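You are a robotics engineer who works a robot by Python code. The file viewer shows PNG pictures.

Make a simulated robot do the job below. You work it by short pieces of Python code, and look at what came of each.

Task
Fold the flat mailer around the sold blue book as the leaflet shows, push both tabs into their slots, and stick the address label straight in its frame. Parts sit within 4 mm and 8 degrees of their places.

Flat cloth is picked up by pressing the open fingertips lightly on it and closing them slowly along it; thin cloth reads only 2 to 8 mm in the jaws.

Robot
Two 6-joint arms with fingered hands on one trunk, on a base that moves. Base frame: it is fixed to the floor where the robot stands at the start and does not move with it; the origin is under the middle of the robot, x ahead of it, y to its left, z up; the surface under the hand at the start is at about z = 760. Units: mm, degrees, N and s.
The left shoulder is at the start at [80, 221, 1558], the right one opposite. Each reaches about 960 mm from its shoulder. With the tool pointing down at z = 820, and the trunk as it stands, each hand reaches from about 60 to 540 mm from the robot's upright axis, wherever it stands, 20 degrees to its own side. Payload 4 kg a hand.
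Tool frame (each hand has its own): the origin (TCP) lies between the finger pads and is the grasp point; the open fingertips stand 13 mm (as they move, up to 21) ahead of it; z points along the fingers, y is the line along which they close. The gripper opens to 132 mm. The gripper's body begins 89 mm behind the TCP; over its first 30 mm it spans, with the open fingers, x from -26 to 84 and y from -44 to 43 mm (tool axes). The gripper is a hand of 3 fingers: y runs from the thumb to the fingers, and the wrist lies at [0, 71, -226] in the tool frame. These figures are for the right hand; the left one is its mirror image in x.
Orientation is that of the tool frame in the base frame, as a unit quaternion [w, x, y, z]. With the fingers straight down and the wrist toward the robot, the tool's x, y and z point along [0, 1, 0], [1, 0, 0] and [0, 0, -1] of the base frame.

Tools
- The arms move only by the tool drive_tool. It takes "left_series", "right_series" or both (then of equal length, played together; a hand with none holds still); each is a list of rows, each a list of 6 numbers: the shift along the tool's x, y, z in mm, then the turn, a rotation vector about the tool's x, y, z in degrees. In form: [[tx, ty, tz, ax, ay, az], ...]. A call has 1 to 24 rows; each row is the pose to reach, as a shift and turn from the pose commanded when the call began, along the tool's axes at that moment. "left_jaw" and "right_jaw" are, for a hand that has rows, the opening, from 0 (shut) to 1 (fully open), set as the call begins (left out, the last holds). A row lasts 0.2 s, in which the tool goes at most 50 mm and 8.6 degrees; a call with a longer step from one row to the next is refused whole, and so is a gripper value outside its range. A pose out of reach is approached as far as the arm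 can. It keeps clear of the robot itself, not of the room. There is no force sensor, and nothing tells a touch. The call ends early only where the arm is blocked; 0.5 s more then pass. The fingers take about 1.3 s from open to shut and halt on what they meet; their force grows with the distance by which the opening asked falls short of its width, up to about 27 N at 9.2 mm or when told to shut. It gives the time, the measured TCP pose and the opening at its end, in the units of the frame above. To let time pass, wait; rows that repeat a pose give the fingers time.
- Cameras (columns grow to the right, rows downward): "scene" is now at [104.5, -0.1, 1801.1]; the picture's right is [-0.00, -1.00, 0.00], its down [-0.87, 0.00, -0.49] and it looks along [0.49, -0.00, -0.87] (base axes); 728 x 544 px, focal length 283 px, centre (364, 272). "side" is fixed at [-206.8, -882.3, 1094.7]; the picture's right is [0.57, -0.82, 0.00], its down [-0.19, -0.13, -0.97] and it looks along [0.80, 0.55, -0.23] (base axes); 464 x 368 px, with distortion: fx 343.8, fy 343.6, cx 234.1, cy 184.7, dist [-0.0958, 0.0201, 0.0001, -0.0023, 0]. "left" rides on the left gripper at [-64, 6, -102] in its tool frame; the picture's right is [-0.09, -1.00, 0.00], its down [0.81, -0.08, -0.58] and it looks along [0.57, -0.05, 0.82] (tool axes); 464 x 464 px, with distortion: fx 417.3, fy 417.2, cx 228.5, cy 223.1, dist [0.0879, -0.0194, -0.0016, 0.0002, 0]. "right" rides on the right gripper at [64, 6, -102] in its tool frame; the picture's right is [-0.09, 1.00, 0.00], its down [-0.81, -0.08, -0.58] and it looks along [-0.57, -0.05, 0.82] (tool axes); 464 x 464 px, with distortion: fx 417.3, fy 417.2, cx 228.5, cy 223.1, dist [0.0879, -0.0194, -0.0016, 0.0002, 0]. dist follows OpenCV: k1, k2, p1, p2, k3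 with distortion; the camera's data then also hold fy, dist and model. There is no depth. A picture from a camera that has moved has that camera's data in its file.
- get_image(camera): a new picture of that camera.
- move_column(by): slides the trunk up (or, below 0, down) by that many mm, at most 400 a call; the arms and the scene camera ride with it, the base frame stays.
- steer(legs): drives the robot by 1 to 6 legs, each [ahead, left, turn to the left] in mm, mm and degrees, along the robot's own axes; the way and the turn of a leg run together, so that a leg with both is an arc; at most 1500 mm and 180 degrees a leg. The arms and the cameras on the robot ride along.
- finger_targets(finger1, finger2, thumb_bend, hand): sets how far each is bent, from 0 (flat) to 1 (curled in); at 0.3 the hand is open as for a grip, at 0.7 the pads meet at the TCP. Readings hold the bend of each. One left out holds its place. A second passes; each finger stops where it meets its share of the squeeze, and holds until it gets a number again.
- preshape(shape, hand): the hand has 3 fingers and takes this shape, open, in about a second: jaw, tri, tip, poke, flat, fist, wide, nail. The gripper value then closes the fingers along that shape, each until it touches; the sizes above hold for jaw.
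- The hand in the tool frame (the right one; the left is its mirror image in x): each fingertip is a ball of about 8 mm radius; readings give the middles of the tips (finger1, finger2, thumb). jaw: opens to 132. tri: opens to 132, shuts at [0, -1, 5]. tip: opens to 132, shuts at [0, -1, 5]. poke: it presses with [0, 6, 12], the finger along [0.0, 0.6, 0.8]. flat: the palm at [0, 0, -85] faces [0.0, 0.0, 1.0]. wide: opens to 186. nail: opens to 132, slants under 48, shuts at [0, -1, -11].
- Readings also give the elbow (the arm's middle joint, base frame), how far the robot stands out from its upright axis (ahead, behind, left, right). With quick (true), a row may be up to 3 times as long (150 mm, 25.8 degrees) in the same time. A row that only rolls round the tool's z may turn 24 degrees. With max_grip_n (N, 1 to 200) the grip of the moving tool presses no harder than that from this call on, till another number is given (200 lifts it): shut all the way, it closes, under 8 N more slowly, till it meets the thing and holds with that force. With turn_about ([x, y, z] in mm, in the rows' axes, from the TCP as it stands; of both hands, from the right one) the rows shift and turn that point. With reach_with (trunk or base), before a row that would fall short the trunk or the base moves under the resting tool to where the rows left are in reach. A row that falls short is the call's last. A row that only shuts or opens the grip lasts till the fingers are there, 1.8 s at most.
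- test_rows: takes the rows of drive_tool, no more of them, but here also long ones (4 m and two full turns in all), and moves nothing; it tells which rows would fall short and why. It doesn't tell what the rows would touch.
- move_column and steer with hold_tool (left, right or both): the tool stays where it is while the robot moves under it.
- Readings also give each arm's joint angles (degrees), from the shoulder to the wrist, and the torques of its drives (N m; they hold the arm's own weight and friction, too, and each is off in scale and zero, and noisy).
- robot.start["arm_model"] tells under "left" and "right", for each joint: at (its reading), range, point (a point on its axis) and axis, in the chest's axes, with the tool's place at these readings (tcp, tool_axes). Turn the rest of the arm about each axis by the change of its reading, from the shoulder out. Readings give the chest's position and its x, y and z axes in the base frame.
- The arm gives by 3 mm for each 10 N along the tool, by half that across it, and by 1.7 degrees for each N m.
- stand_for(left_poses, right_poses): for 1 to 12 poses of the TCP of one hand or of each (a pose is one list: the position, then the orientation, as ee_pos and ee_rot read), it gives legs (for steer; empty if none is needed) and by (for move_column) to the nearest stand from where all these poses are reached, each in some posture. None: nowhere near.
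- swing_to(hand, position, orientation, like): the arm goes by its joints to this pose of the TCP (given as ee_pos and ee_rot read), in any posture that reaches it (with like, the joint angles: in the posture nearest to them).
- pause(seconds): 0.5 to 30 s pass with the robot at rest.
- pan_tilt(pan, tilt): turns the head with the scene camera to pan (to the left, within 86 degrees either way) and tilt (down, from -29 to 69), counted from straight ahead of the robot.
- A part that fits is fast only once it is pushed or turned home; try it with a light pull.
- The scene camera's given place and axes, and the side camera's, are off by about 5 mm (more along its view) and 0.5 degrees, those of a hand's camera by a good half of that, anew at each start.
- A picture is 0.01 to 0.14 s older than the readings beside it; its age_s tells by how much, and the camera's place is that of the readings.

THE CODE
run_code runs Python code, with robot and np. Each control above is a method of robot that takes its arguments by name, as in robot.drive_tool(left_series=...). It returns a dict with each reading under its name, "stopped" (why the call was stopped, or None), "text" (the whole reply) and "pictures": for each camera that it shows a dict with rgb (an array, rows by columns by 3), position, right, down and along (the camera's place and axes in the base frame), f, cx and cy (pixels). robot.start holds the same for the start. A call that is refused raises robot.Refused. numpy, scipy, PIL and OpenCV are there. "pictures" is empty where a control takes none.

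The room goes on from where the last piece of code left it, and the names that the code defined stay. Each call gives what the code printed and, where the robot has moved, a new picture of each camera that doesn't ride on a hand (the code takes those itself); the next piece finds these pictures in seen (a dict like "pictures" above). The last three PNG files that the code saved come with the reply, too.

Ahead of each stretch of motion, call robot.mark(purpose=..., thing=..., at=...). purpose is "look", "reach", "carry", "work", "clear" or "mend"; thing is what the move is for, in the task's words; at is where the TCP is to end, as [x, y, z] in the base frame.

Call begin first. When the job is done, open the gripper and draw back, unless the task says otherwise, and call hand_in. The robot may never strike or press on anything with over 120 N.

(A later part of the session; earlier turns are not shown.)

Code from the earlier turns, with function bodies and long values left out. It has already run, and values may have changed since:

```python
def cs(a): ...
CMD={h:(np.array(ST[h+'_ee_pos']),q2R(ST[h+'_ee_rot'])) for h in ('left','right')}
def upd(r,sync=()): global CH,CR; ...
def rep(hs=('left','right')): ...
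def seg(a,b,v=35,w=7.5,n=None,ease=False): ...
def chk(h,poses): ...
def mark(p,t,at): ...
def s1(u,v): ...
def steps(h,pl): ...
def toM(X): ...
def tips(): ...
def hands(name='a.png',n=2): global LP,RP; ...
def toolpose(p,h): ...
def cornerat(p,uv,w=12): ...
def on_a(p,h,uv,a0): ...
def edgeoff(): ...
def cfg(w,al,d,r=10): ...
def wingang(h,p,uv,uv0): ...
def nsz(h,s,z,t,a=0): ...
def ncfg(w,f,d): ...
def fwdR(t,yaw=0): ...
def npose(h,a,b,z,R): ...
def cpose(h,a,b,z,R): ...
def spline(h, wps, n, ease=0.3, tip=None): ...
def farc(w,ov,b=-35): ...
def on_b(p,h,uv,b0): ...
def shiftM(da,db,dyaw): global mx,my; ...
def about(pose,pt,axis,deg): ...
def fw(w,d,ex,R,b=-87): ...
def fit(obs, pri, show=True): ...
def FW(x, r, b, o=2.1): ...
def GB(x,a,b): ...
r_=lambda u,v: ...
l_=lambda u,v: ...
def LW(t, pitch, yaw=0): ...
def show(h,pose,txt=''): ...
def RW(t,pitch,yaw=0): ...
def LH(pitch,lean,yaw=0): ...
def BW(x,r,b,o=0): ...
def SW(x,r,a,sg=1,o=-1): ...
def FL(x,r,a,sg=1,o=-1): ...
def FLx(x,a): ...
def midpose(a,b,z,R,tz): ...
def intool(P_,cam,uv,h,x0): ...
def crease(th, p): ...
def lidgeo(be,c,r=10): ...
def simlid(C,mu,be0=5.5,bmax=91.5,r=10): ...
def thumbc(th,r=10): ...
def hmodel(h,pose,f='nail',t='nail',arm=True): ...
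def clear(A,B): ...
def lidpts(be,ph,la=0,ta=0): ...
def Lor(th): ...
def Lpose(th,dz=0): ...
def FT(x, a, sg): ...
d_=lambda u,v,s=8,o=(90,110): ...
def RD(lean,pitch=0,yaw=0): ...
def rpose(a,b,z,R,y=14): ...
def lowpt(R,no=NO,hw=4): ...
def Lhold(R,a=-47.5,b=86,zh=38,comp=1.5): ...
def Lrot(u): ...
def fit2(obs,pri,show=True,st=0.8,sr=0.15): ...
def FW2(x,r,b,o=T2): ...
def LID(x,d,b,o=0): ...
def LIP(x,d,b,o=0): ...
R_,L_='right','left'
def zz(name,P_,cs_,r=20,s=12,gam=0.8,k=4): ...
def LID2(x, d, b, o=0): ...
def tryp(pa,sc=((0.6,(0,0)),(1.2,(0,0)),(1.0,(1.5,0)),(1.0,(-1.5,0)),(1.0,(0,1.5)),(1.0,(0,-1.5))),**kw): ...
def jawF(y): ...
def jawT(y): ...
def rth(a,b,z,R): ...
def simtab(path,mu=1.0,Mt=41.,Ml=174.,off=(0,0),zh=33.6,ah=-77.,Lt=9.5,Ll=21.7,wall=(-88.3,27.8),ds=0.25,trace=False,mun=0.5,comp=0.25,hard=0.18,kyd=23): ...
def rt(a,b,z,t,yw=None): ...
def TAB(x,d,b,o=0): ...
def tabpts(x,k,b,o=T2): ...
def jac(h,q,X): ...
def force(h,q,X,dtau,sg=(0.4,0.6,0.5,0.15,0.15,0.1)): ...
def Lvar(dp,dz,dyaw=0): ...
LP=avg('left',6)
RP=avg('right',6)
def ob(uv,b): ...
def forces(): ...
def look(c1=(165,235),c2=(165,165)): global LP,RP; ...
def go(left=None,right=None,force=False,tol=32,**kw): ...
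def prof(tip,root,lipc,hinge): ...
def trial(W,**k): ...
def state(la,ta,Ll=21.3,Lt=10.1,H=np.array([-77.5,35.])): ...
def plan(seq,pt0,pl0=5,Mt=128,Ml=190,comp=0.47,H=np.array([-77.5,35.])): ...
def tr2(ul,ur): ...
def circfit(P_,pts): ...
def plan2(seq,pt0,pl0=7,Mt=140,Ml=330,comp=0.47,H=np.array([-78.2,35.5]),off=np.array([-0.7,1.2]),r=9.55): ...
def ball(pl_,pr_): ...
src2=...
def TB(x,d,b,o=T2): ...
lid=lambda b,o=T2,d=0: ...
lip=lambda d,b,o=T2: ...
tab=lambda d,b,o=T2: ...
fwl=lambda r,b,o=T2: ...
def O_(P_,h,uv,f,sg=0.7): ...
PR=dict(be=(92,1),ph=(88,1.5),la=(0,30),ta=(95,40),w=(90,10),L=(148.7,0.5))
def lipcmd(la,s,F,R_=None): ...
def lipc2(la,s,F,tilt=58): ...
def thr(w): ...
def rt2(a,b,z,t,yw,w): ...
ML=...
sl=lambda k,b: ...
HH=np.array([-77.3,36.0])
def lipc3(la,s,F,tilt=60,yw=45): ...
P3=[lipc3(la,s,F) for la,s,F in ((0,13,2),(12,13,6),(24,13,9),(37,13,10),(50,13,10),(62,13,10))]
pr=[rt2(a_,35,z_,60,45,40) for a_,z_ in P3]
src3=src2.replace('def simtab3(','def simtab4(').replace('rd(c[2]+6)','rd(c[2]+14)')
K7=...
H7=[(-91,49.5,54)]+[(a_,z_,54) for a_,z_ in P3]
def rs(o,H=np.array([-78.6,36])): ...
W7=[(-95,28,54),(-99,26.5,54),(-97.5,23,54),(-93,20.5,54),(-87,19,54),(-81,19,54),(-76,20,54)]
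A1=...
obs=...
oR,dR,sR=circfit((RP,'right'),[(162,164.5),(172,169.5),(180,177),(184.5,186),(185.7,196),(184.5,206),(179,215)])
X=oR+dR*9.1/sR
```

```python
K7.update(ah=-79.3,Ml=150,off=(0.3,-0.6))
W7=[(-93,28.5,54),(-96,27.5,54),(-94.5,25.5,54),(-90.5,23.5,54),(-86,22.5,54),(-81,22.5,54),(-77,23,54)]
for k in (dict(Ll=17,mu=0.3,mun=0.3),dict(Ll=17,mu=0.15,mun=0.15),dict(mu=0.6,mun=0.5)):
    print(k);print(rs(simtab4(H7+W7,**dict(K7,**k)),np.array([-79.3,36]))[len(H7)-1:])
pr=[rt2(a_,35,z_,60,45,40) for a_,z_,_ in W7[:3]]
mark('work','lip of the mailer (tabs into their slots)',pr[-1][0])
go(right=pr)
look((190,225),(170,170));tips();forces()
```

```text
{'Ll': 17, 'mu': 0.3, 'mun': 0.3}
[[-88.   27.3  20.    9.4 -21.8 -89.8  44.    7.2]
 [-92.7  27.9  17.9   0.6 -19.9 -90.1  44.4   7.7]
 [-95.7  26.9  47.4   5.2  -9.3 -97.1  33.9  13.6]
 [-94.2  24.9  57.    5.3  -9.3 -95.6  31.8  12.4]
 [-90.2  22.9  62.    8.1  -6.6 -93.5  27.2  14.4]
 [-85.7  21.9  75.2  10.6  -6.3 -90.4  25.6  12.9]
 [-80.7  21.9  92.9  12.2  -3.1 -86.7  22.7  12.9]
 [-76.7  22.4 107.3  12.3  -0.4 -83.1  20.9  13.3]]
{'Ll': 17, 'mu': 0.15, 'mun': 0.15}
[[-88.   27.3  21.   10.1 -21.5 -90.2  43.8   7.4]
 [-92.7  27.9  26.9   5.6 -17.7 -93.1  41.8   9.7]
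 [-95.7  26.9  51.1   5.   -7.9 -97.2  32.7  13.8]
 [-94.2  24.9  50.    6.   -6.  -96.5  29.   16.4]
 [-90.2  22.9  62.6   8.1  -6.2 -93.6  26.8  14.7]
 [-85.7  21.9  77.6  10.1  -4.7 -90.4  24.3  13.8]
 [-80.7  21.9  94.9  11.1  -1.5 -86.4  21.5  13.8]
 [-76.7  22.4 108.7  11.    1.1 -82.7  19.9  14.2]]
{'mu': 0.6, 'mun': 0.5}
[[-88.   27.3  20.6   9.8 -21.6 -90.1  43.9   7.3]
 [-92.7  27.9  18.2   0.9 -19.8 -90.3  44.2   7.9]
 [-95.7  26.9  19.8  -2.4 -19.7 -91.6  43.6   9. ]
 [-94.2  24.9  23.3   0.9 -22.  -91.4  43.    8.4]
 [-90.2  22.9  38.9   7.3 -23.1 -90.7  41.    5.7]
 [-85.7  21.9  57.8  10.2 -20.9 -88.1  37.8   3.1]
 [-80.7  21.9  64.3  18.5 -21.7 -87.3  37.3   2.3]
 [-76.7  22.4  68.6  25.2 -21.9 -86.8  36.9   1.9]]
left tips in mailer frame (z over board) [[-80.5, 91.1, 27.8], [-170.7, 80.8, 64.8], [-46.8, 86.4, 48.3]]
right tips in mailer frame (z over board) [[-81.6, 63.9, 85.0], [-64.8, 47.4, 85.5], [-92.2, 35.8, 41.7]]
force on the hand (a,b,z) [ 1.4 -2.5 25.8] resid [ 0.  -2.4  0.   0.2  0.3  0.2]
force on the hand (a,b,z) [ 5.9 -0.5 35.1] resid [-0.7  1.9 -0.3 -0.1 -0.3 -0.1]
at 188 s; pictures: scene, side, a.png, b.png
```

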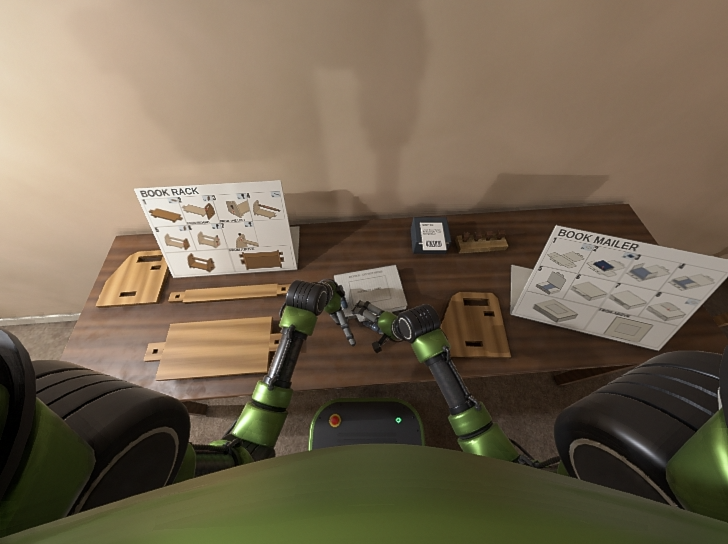

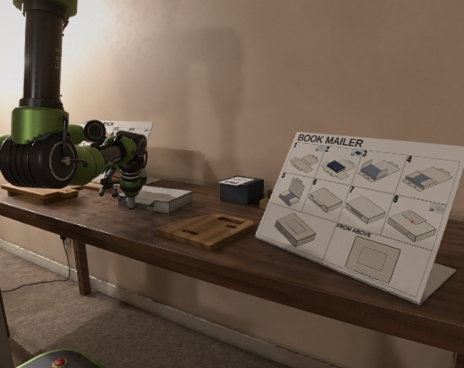

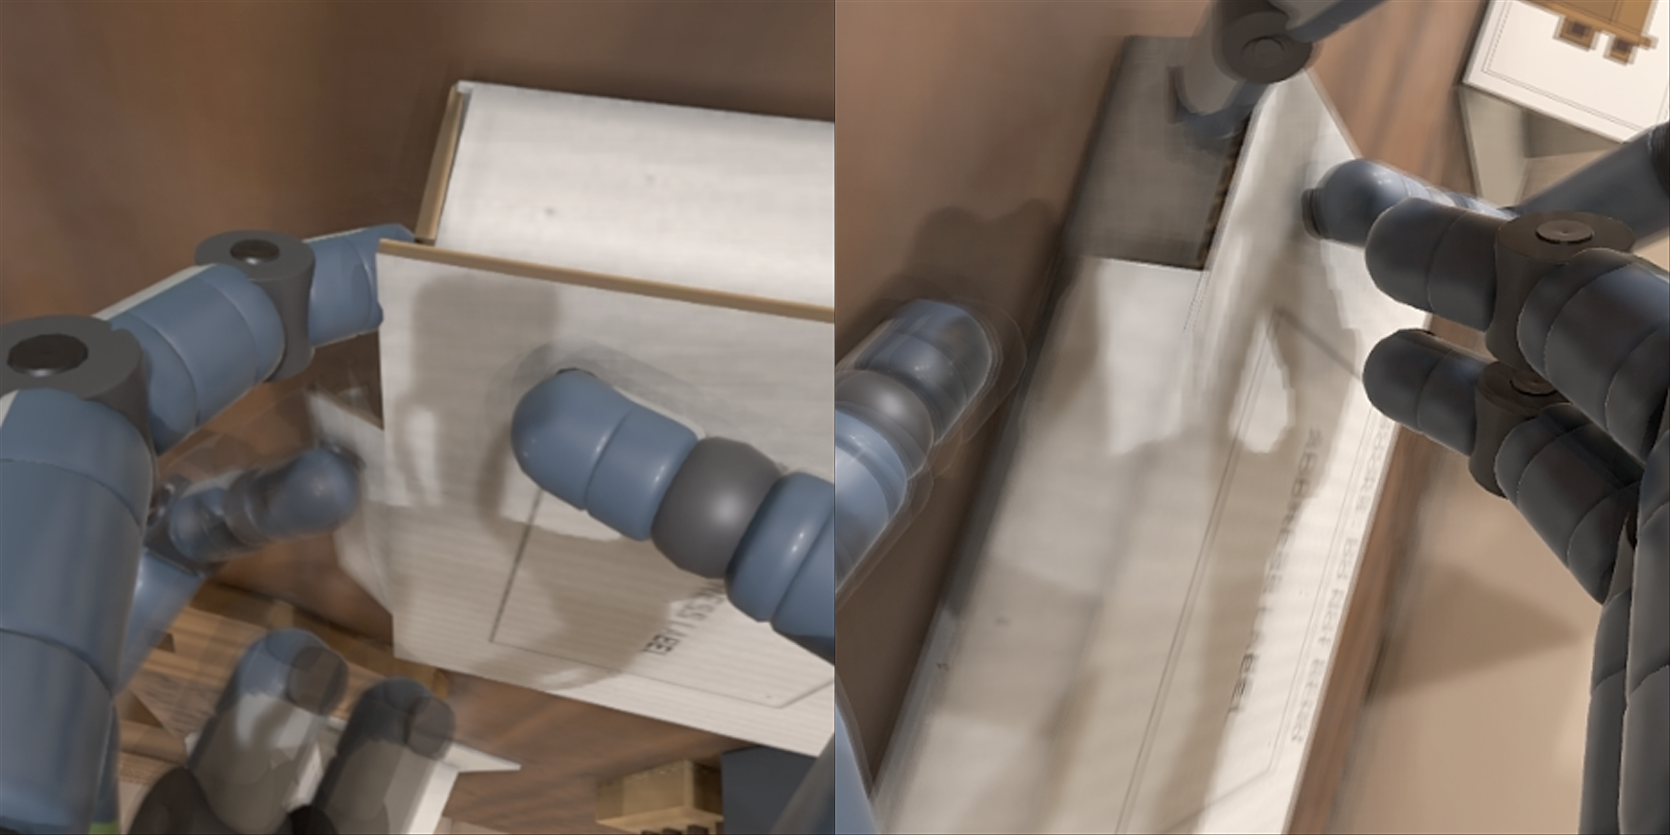

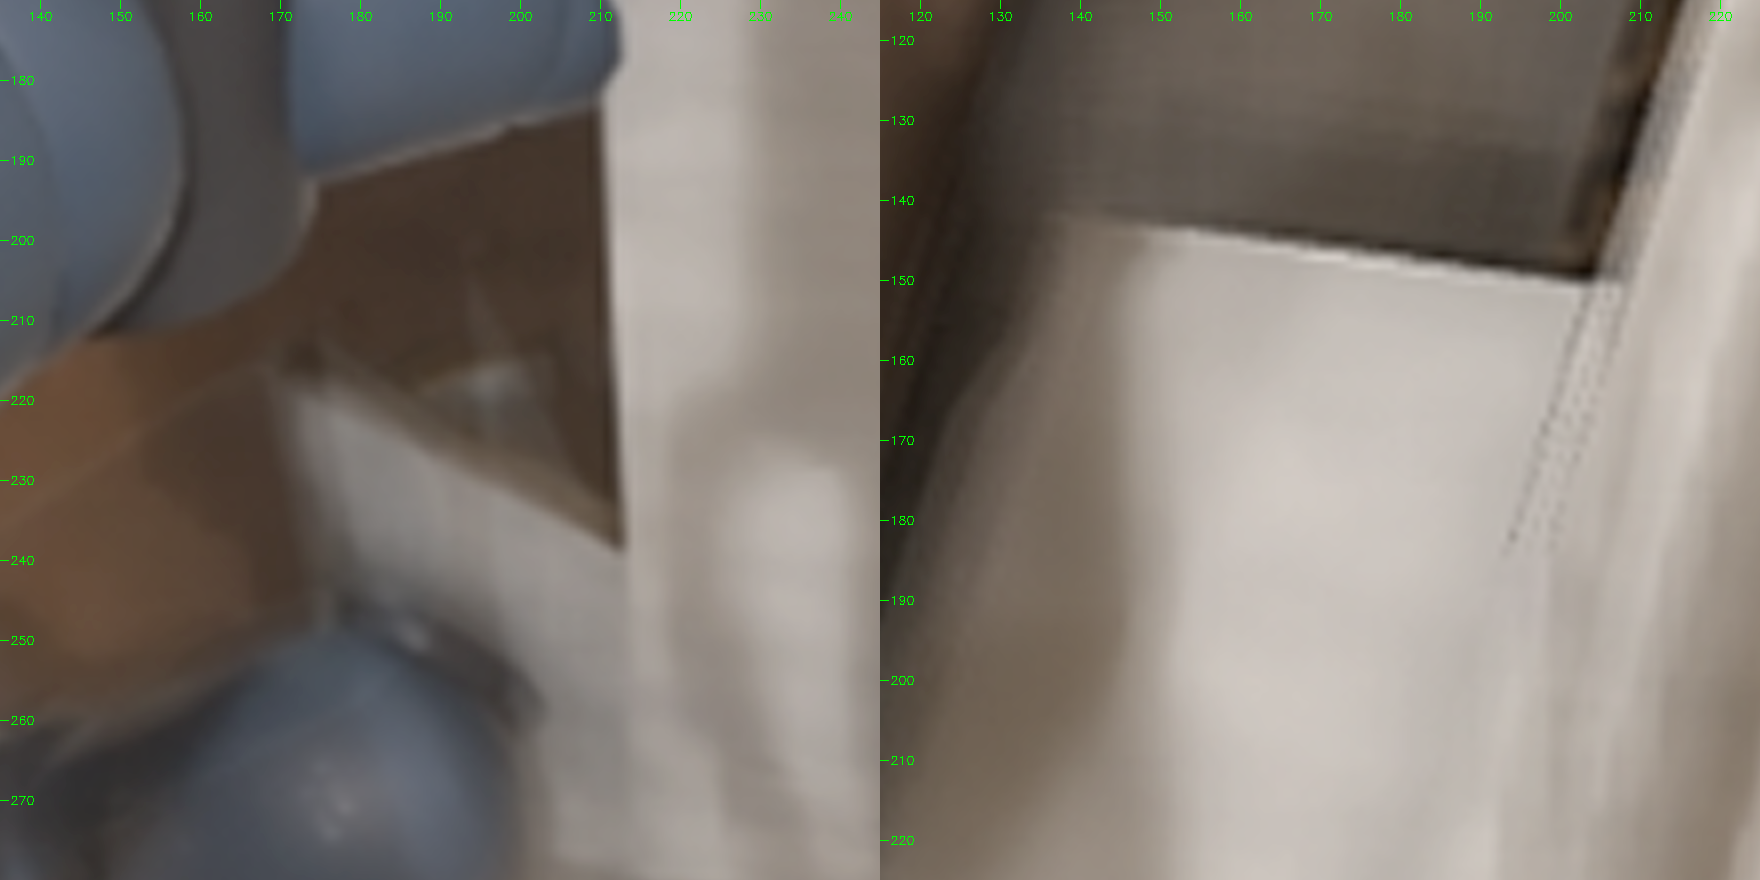

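```python
upd(robot.pause(seconds=0.5))
look((190,225),(130,190));tips();forces();rep(['right'])
```

```text
left tips in mailer frame (z over board) [[-79.3, 90.7, 27.1], [-169.5, 80.5, 64.2], [-47.0, 85.4, 47.3]]
right tips in mailer frame (z over board) [[-86.4, 63.3, 70.1], [-69.5, 46.8, 70.1], [-99.4, 33.9, 21.6]]
force on the hand (a,b,z) [-3.8 -4.  -7.1] resid [-0.1 -2.4  0.2  0.1  0.4  0.1]
force on the hand (a,b,z) [ 4.2 -0.2 36.4] resid [-0.4  1.4 -0.3 -0.1 -0.2 -0. ]
right t 189.6 p [489.9  13.  811.7] err [-3.9 -1.7 -3.4] ang 0.4 w 38.9 q [-23.5 -19.  112.7  10.8 -77.3 -33.5] 
   tau [-0.6  8.8 11.9  1.2  2.2  0.2] bend [0.58, 0.58, 0.59] tips [[12.2, 27.9, 5.4], [-11.4, 28.1, 5.5], [0.6, -29.0, 3.9]]
at 190 s; pictures: scene, side, a.png, b.png
```

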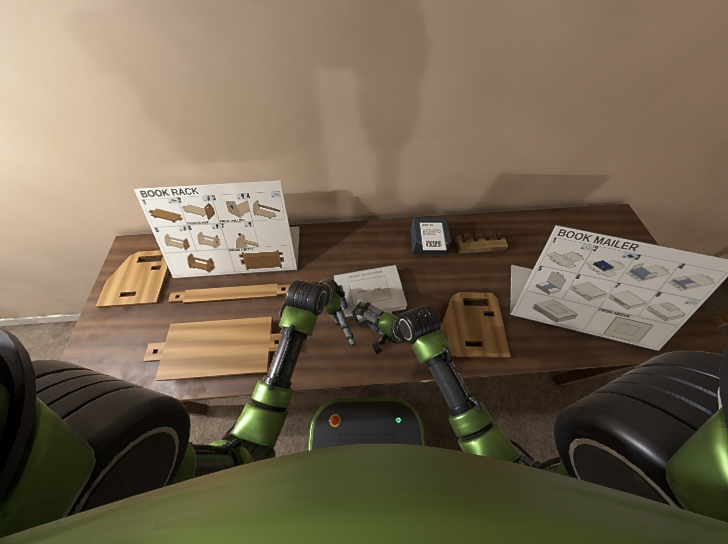

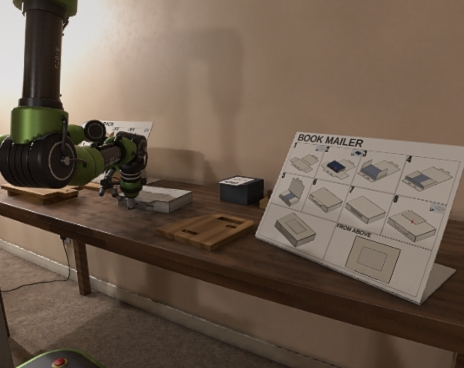

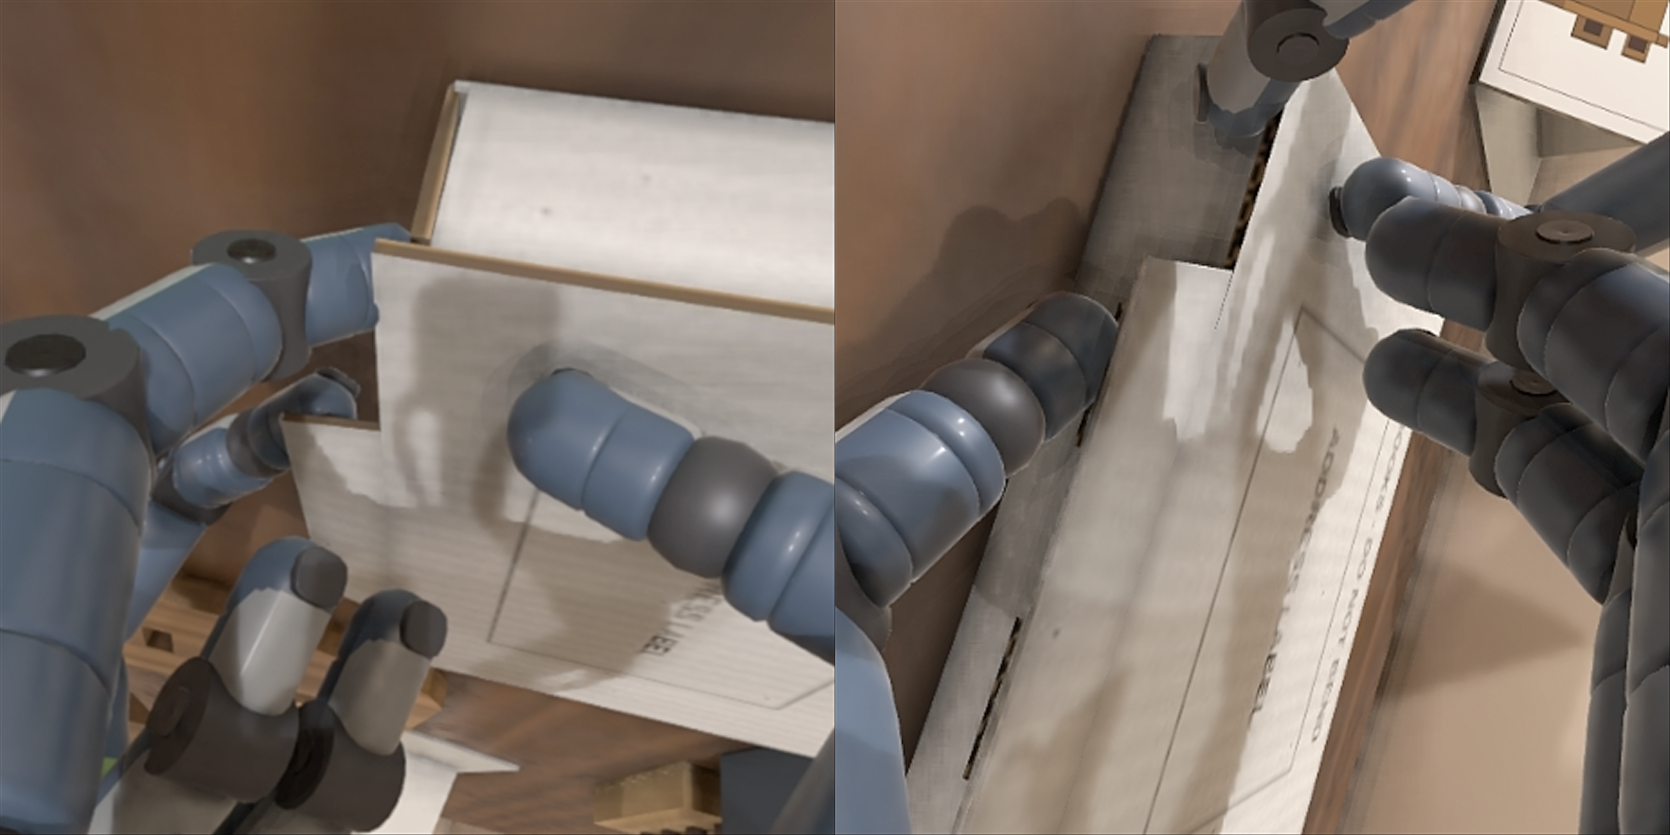

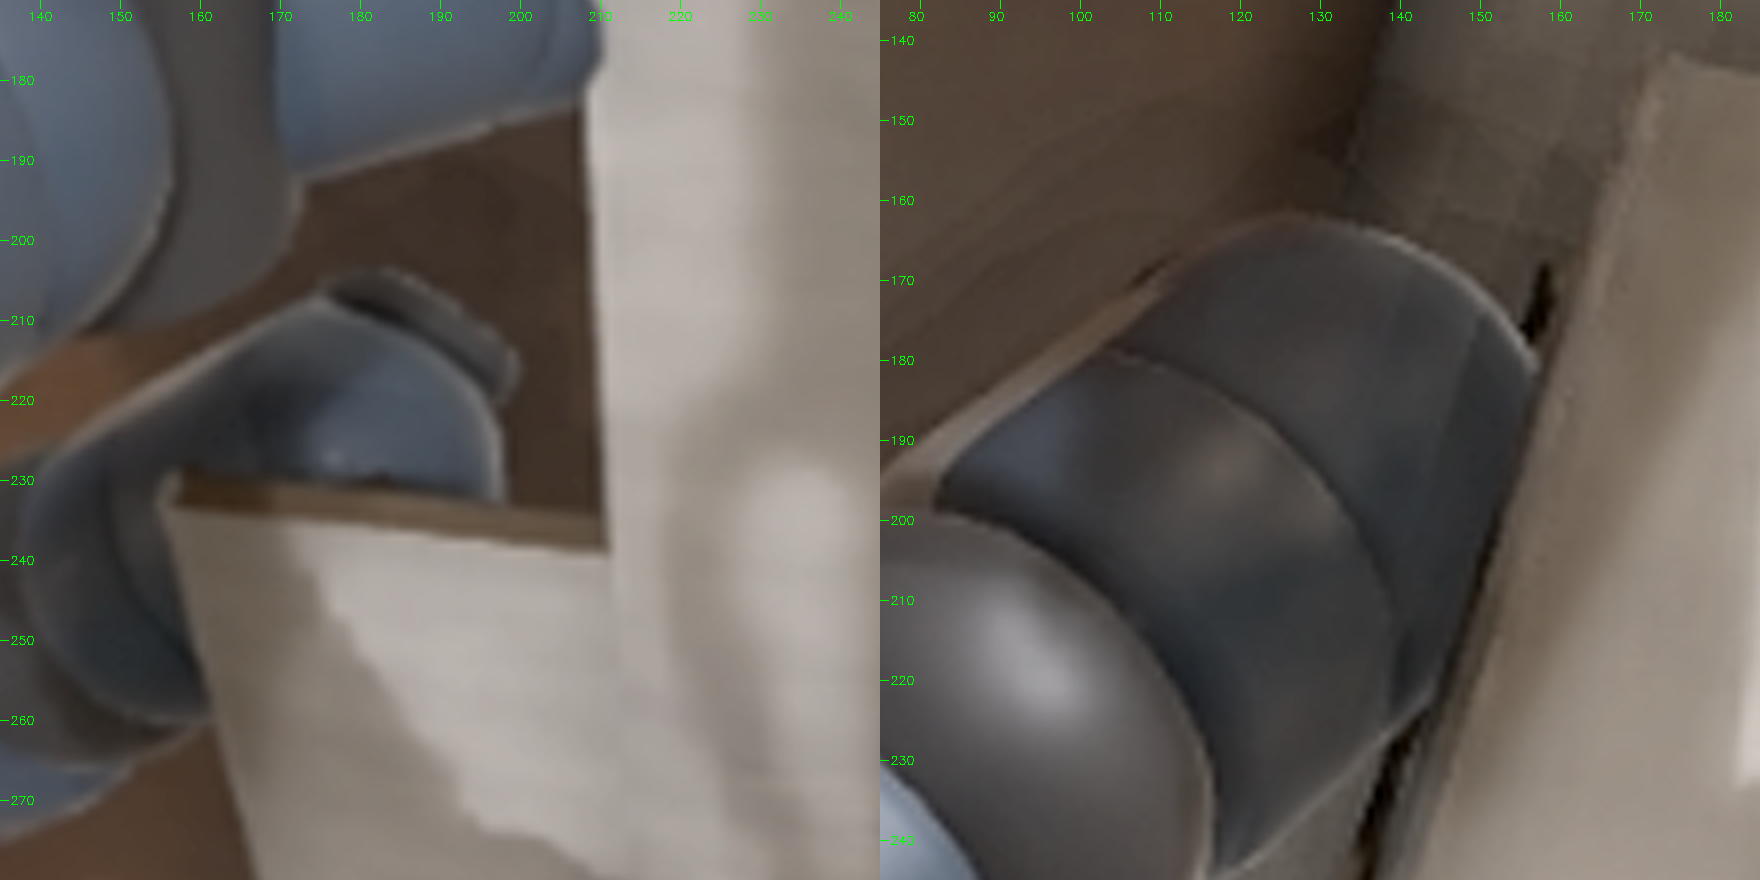

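```python
wps=[rt2(-110,34,21,57,41,40),rt2(-118,34,32,50,34,40),rt2(-114,34,46,42,27,40),rt2(-103,34,50.5,35,21,40)]
pr=spline('right',wps,9,tip=thr(40));print(steps('right',pr));chk('right',pr)
print([clear(hmodel('right',ps,jawF(28),jawT(28.4)),ML)[0] for ps in pr])
mark('mend','lip of the mailer (seat the thumb again)',pr[-1][0])
go(right=pr)
look((180,235),(150,170));tips();forces()
```

```text
(np.float64(10.949594308156133), np.float64(4.431795998621352))
right 9 rows; end q [ -36.1   -6.1  113.8    0.5 -113.     4.1] bad []
[21, 20, 21, 19, 20, 21, 22, 26, 25]
left tips in mailer frame (z over board) [[-81.0, 90.9, 26.9], [-169.4, 80.8, 64.2], [-46.9, 85.4, 47.2]]
right tips in mailer frame (z over board) [[-62.4, 61.5, 79.4], [-53.8, 39.6, 79.5], [-102.5, 33.7, 47.9]]
force on the hand (a,b,z) [ 0.3 -0.2 -1.3] resid [-0.4  1.3 -0.7 -0.  -0.1  0.1]
force on the hand (a,b,z) [ 4.2 -1.6 35.2] resid [-0.7  1.6 -0.3 -0.1 -0.2 -0.1]
at 192 s; pictures: scene, side, a.png, b.png
```

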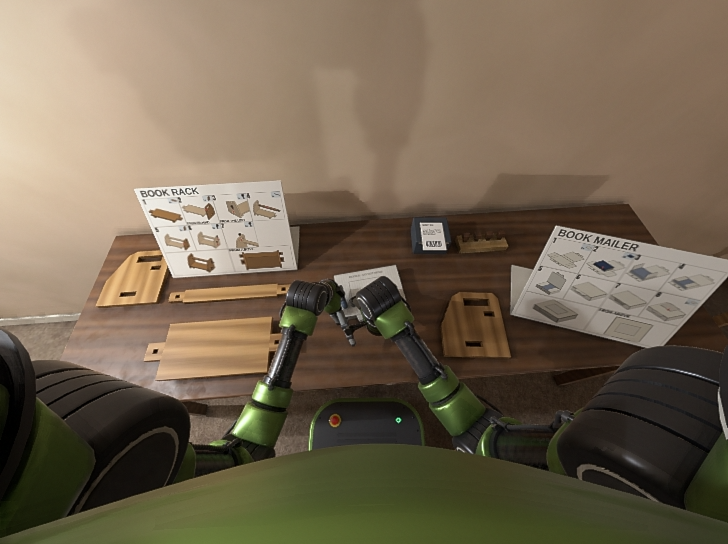

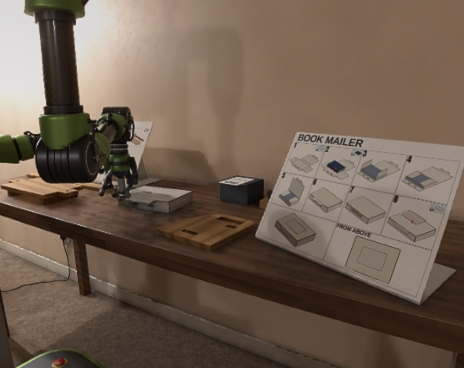

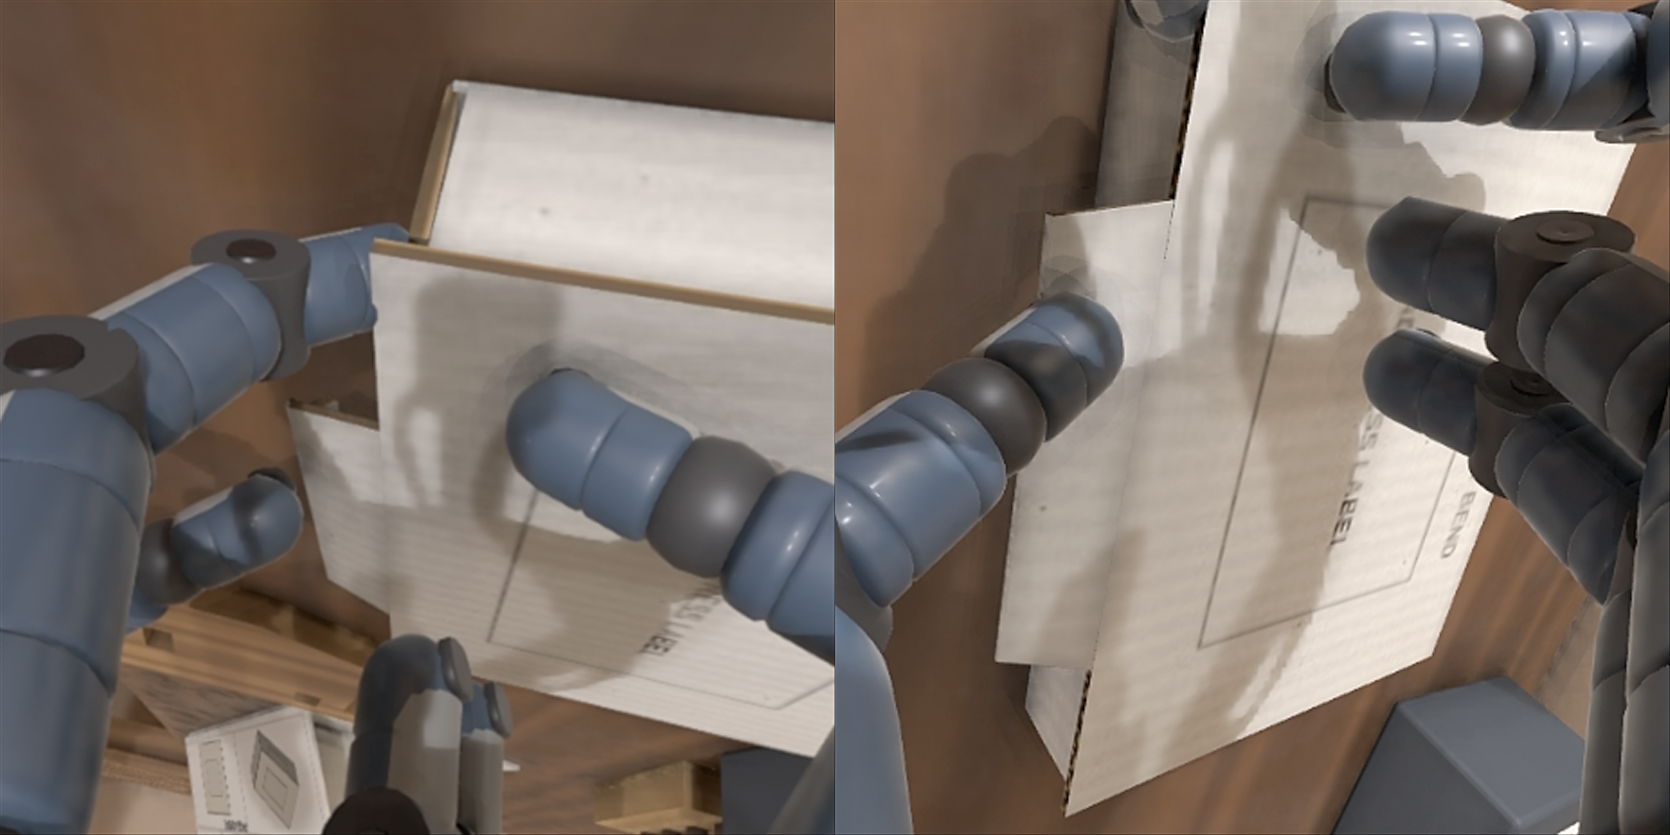

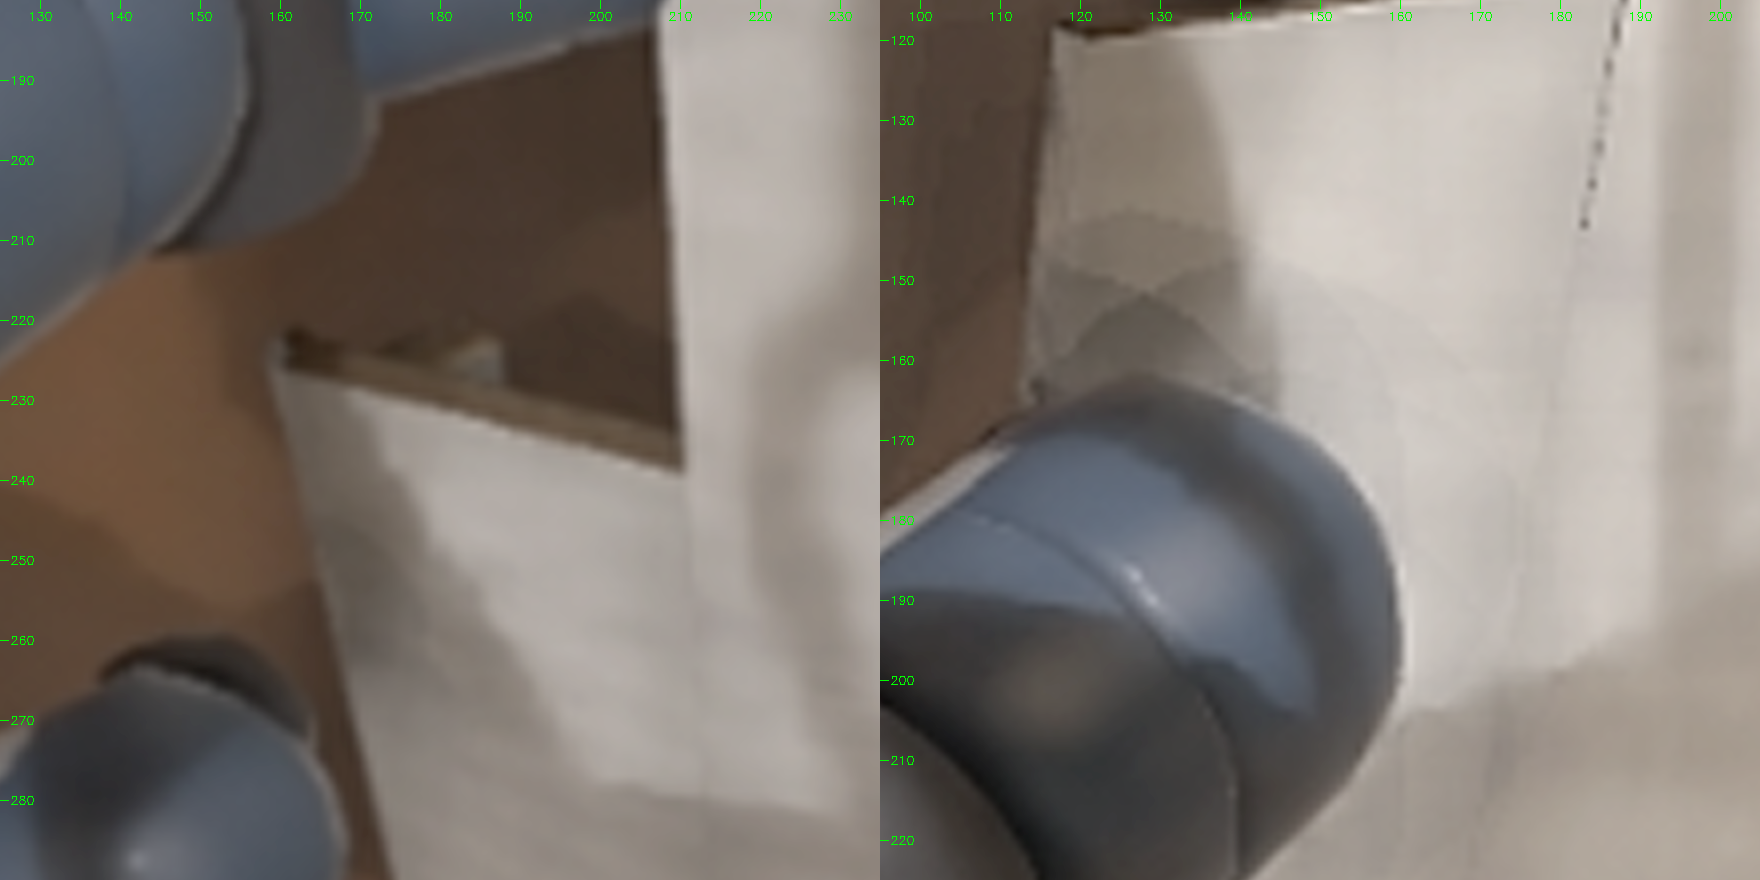

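```python
obs=[O_(LP,L_,(205.7,139.8),lid(105.5),1.2),O_(LP,L_,(248.5,47),fwl(1.5,104.4),1.5),
O_(LP,L_,(210.4,239.2),lip(0,56.2)),O_(LP,L_,(161,226.3),lip(20.8,50.5),0.7),O_(LP,L_,(183.5,220),tab(10.1,43.1),1.0),O_(LP,L_,(216.2,364.3),lid(-105.5),1),
O_(RP,R_,(188,111),lip(0,56.2),1),O_(RP,R_,(121,120.2),lip(20.8,50.5)),O_(RP,R_,((1001-835)/1.8,662/1.8),lip(20.8,-50.5),1.2),O_(RP,R_,((1091-835)/1.8,668/1.8),lip(0,-56.2),1),O_(RP,R_,((1069-835)/1.8,815/1.8),lid(-105.5),1)]
x=fit2(obs,dict(PR,la=(15,30),ta=(110,30),w=(91,1)))
print('ball',tr2((143.5,286),(131,192.5)),'K',tr2((161,226.3),(121,120.2)),'H',tr2((210.4,239.2),(188,111)),'cmd',toM(CMD['right'][0]+CMD['right'][1]@thr(40)))
```

```text
da=-1.1(0.8) db=-1.0(0.8) dy=-0.2(0.2) dz=-0.1(0.3) be=91.8(0.7) ph=87.9(0.7) la=14.2(1.0) ta=115.2(3.1) w=91.0(1.0) L=148.6(0.4) 
 res [2.2, 1.4, 0.9, 0.9, 0.8, 1.6, 0.4, 0.6, 0.6, 0.7, 1.5] 
 cam [0.4, 0.4, -0.1, 0.1, -0.2, 0.1, -0.3, -0.4, 1.4, 0.2, 0.0, -0.0]
ball (array([-102.3,   34.8,   51. ]), [0.4, 0.4]) K (array([-99. ,  51. ,  33.3]), [0.2, 0.2]) H (array([-79.1,  56.9,  38.4]), [0.1, 0.1]) cmd [-102.7   34.    50.3]
at 192 s; pictures: none, as the robot has not moved
```

```python
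H8=np.array([-79.8,36.8])
def lipc4(la,s,F,tilt,R_):
    c,s_=cs(la);n=np.array([s_,-c]);y=np.array(cs(tilt))
    return (*(H8+s*np.array([-c,-s_])-(1.05+R_)*n+0.47*F*n+0.3*F*(n@y)*y).round(1),tilt-6)
W8=[(-103,50.5,29)]+[lipc4(*r) for r in ((14,21,0,35,9.8),(26,20,6,35,9.5),(38,19.5,11,38,8.5),(50,19,12,46,8),(62,18.5,12,55,7.6),(73,18,12,62,7.4),(84,17.5,12,66,7.2),(96,17,13,68,7.2))]
print(np.array(W8))
K8=dict(K7,ah=-79.8,zh=36.8,off=(0,0),p0=(14,112),cy=0.3,Ml=220)
for k in (dict(mu=0.3,mun=0.3,Ll=19),dict(mu=0.55,mun=0.55,off=(-1.5,-1)),dict(mu=1,mun=0.6,off=(1,1)),dict(mu=0.55,Ml=350),dict(mu=0.3,mun=0.3,Ml=130,off=(-1,-1))):
    o=simtab3(W8,**dict(K8,**k));print(k,'\n lam',o[2:,2],'\n F',np.hypot(o[2:,4],o[2:,5]),'\n s',rs(o,H8)[2:,-1])
```

```text
[[-103.    50.5   29. ]
 [-102.8   42.2   29. ]
 [-101.4   34.8   29. ]
 [ -97.9   28.2   32. ]
 [ -94.5   24.6   40. ]
 [ -90.9   22.2   49. ]
 [ -87.4   21.    56. ]
 [ -83.8   20.7   60. ]
 [ -79.5   21.4   62. ]]
{'mu': 0.3, 'mun': 0.3, 'Ll': 19} 
 lam [23.4 36.1 48.1 60.8 71.7 81.8 92.9] 
 F [ 4.3 10.4 12.3 12.6 13.  13.8 15.2] 
 s [19.8 18.5 17.9 17.4 16.9 16.1 15. ]
{'mu': 0.55, 'mun': 0.55, 'off': (-1.5, -1)} 
 lam [24.2 36.7 48.3 60.  70.2 79.7 90.2] 
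 F [ 4.4  9.9 11.3 11.5 11.8 12.4 13.5] 
 s [21.4 20.1 19.6 19.2 18.7 18.  16.9]
{'mu': 1, 'mun': 0.6, 'off': (1, 1)} 
 lam [28.1 41.7 55.9 69.1 80.3 89.2 97.4] 
 F [ 6.5 11.9 12.3 12.6 12.8 14.4 17.5] 
 s [16.8 15.  13.9 13.2 12.6 11.9 11.3]
{'mu': 0.55, 'Ml': 350} 
 lam [26.6 37.  48.5 60.8 71.4 81.1 90.7] 
 F [ 8.7 15.8 17.6 17.8 18.  18.3 19.6] 
 s [18.1 16.8 16.2 15.6 15.  14.1 13. ]
{'mu': 0.3, 'mun': 0.3, 'Ml': 130, 'off': (-1, -1)} 
 lam [ 26.5  41.8  55.1  67.1  77.6  88.  100.7] 
 F [3.2 7.  7.4 7.6 7.9 8.4 9.2] 
 s [20.7 19.  18.3 17.9 17.5 16.6 15.4]
at 192 s; pictures: none, as the robot has not moved
```

```python
wps=[rt2(a_,34.5,z_,lk+6,21,40) for a_,z_,lk in W8[1:]]
pr=[];A_=CMD['right']
for w_,n_ in zip(wps[:5],(1,2,2,2,2)): pr+=seg(A_,w_,n=n_);A_=w_
mark('work','lip of the mailer (tabs into their slots)',pr[-1][0])
go(right=pr)
look((195,225),(150,170));tips();forces()
```

```text
left tips in mailer frame (z over board) [[-80.1, 91.5, 27.5], [-169.7, 80.9, 64.3], [-47.2, 85.4, 47.3]]
right tips in mailer frame (z over board) [[-66.6, 57.9, 67.5], [-58.0, 35.9, 67.5], [-94.7, 34.4, 20.6]]
force on the hand (a,b,z) [-5.2 -0.7  2.6] resid [ 0.  -2.2  0.2  0.   0.4  0.1]
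force on the hand (a,b,z) [ 3.9 -0.2 37.2] resid [-0.7  1.2 -0.1 -0.2 -0.2  0. ]
at 194 s; pictures: scene, side, a.png, b.png
```

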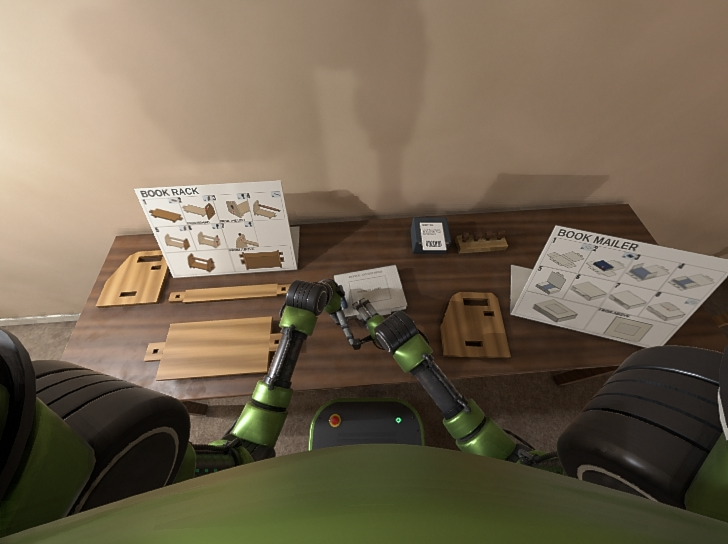

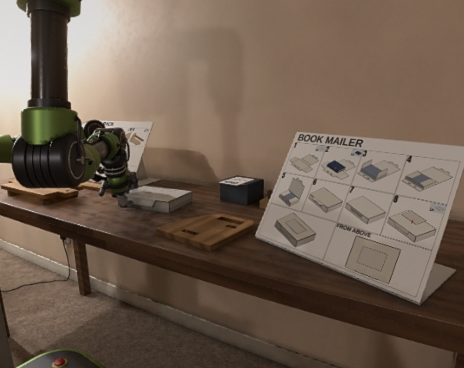

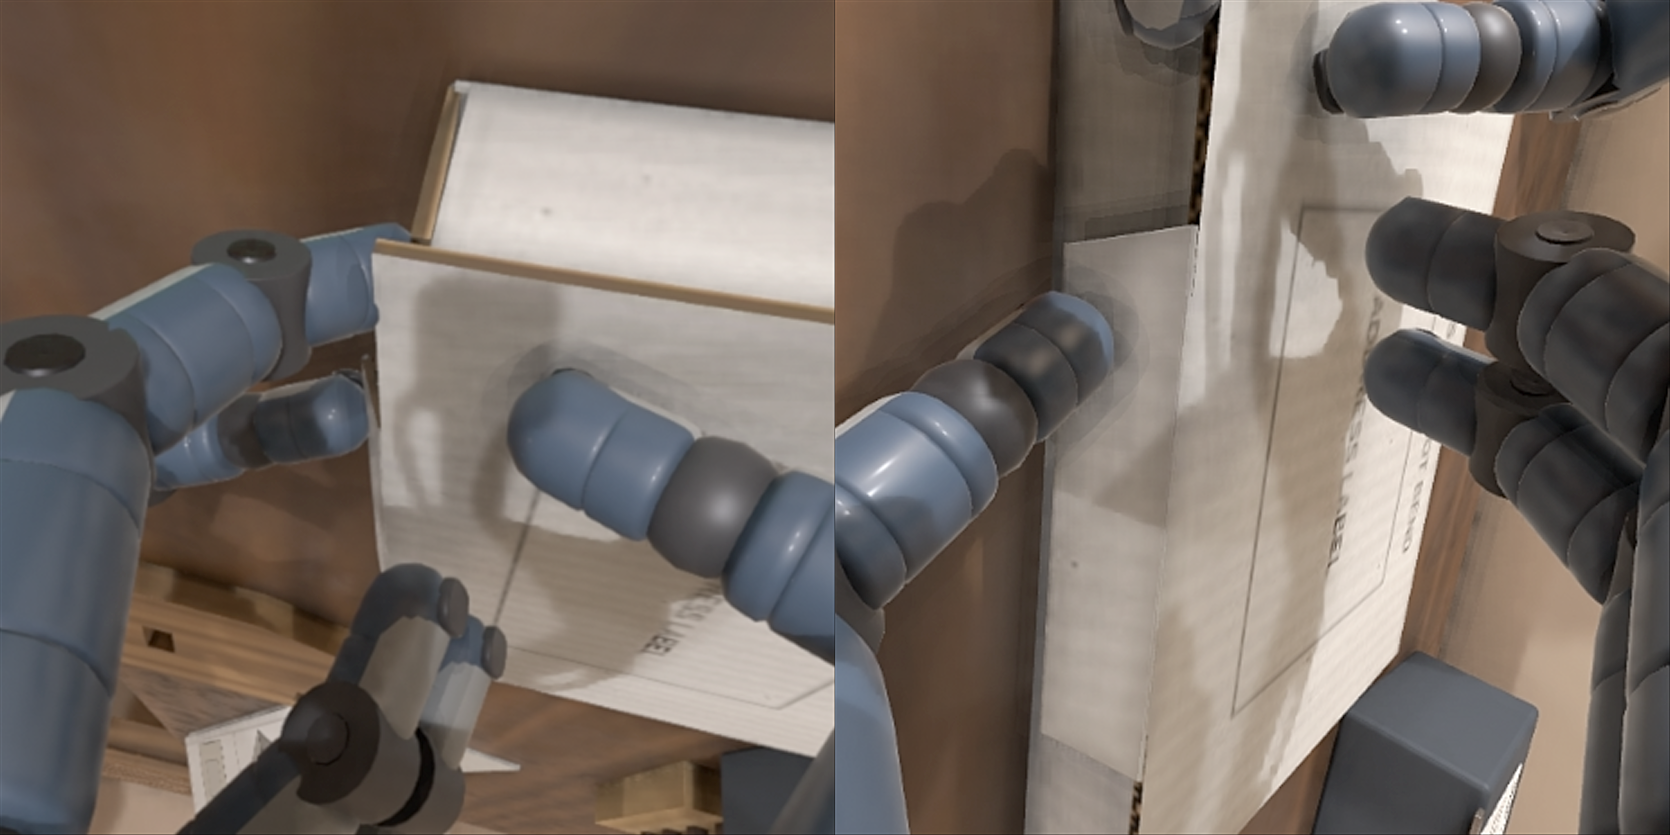

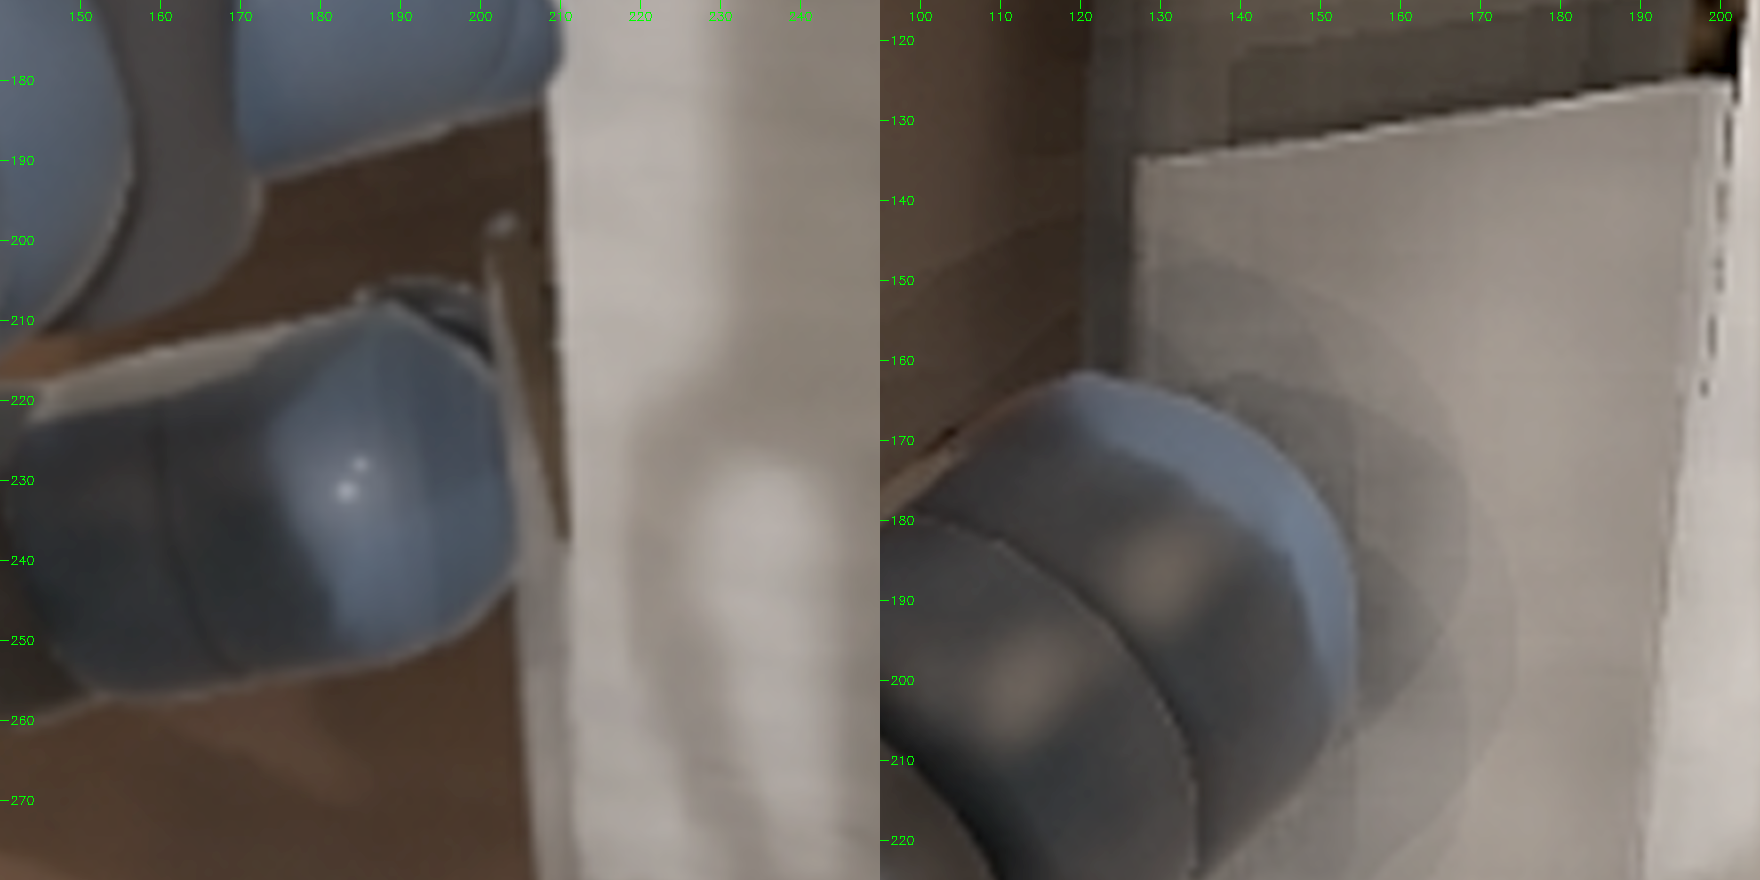

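```python
print('K',tr2((201.3,201.5),(128.5,135.2)),'H',tr2((211,238.5),(200,124.3)),'ball',tr2((182.5,231),(125.5,192)))
wps=[rt2(-87.5,34.5,22.3,61,21,40),rt2(-84,34.5,22.5,65,21,40)]
pr=[];A_=CMD['right']
for w_,n_ in zip(wps,(2,2)): pr+=seg(A_,w_,n=n_);A_=w_
mark('work','lip of the mailer (tabs into their slots)',pr[-1][0])
go(right=pr)
look((195,225),(150,170));tips();forces()
```

```text
K (array([-88.3,  51. ,  18.7]), [1.0, 1.0]) H (array([-79.5,  57.4,  37.9]), [0.6, 0.6]) ball (array([-95. ,  36.4,  25. ]), [0.4, 0.4])
left tips in mailer frame (z over board) [[-80.4, 91.5, 27.6], [-170.1, 80.9, 64.1], [-47.1, 85.6, 47.7]]
right tips in mailer frame (z over board) [[-70.7, 54.1, 71.5], [-62.0, 32.2, 71.4], [-91.1, 33.6, 19.6]]
force on the hand (a,b,z) [-7.4  3.8 -3.3] resid [-0.2 -2.9 -0.7 -0.   0.7  0.1]
force on the hand (a,b,z) [ 5.8 -1.4 34.5] resid [-0.6  0.7 -0.  -0.2 -0.1  0.1]
at 196 s; pictures: scene, side, a.png, b.png
```

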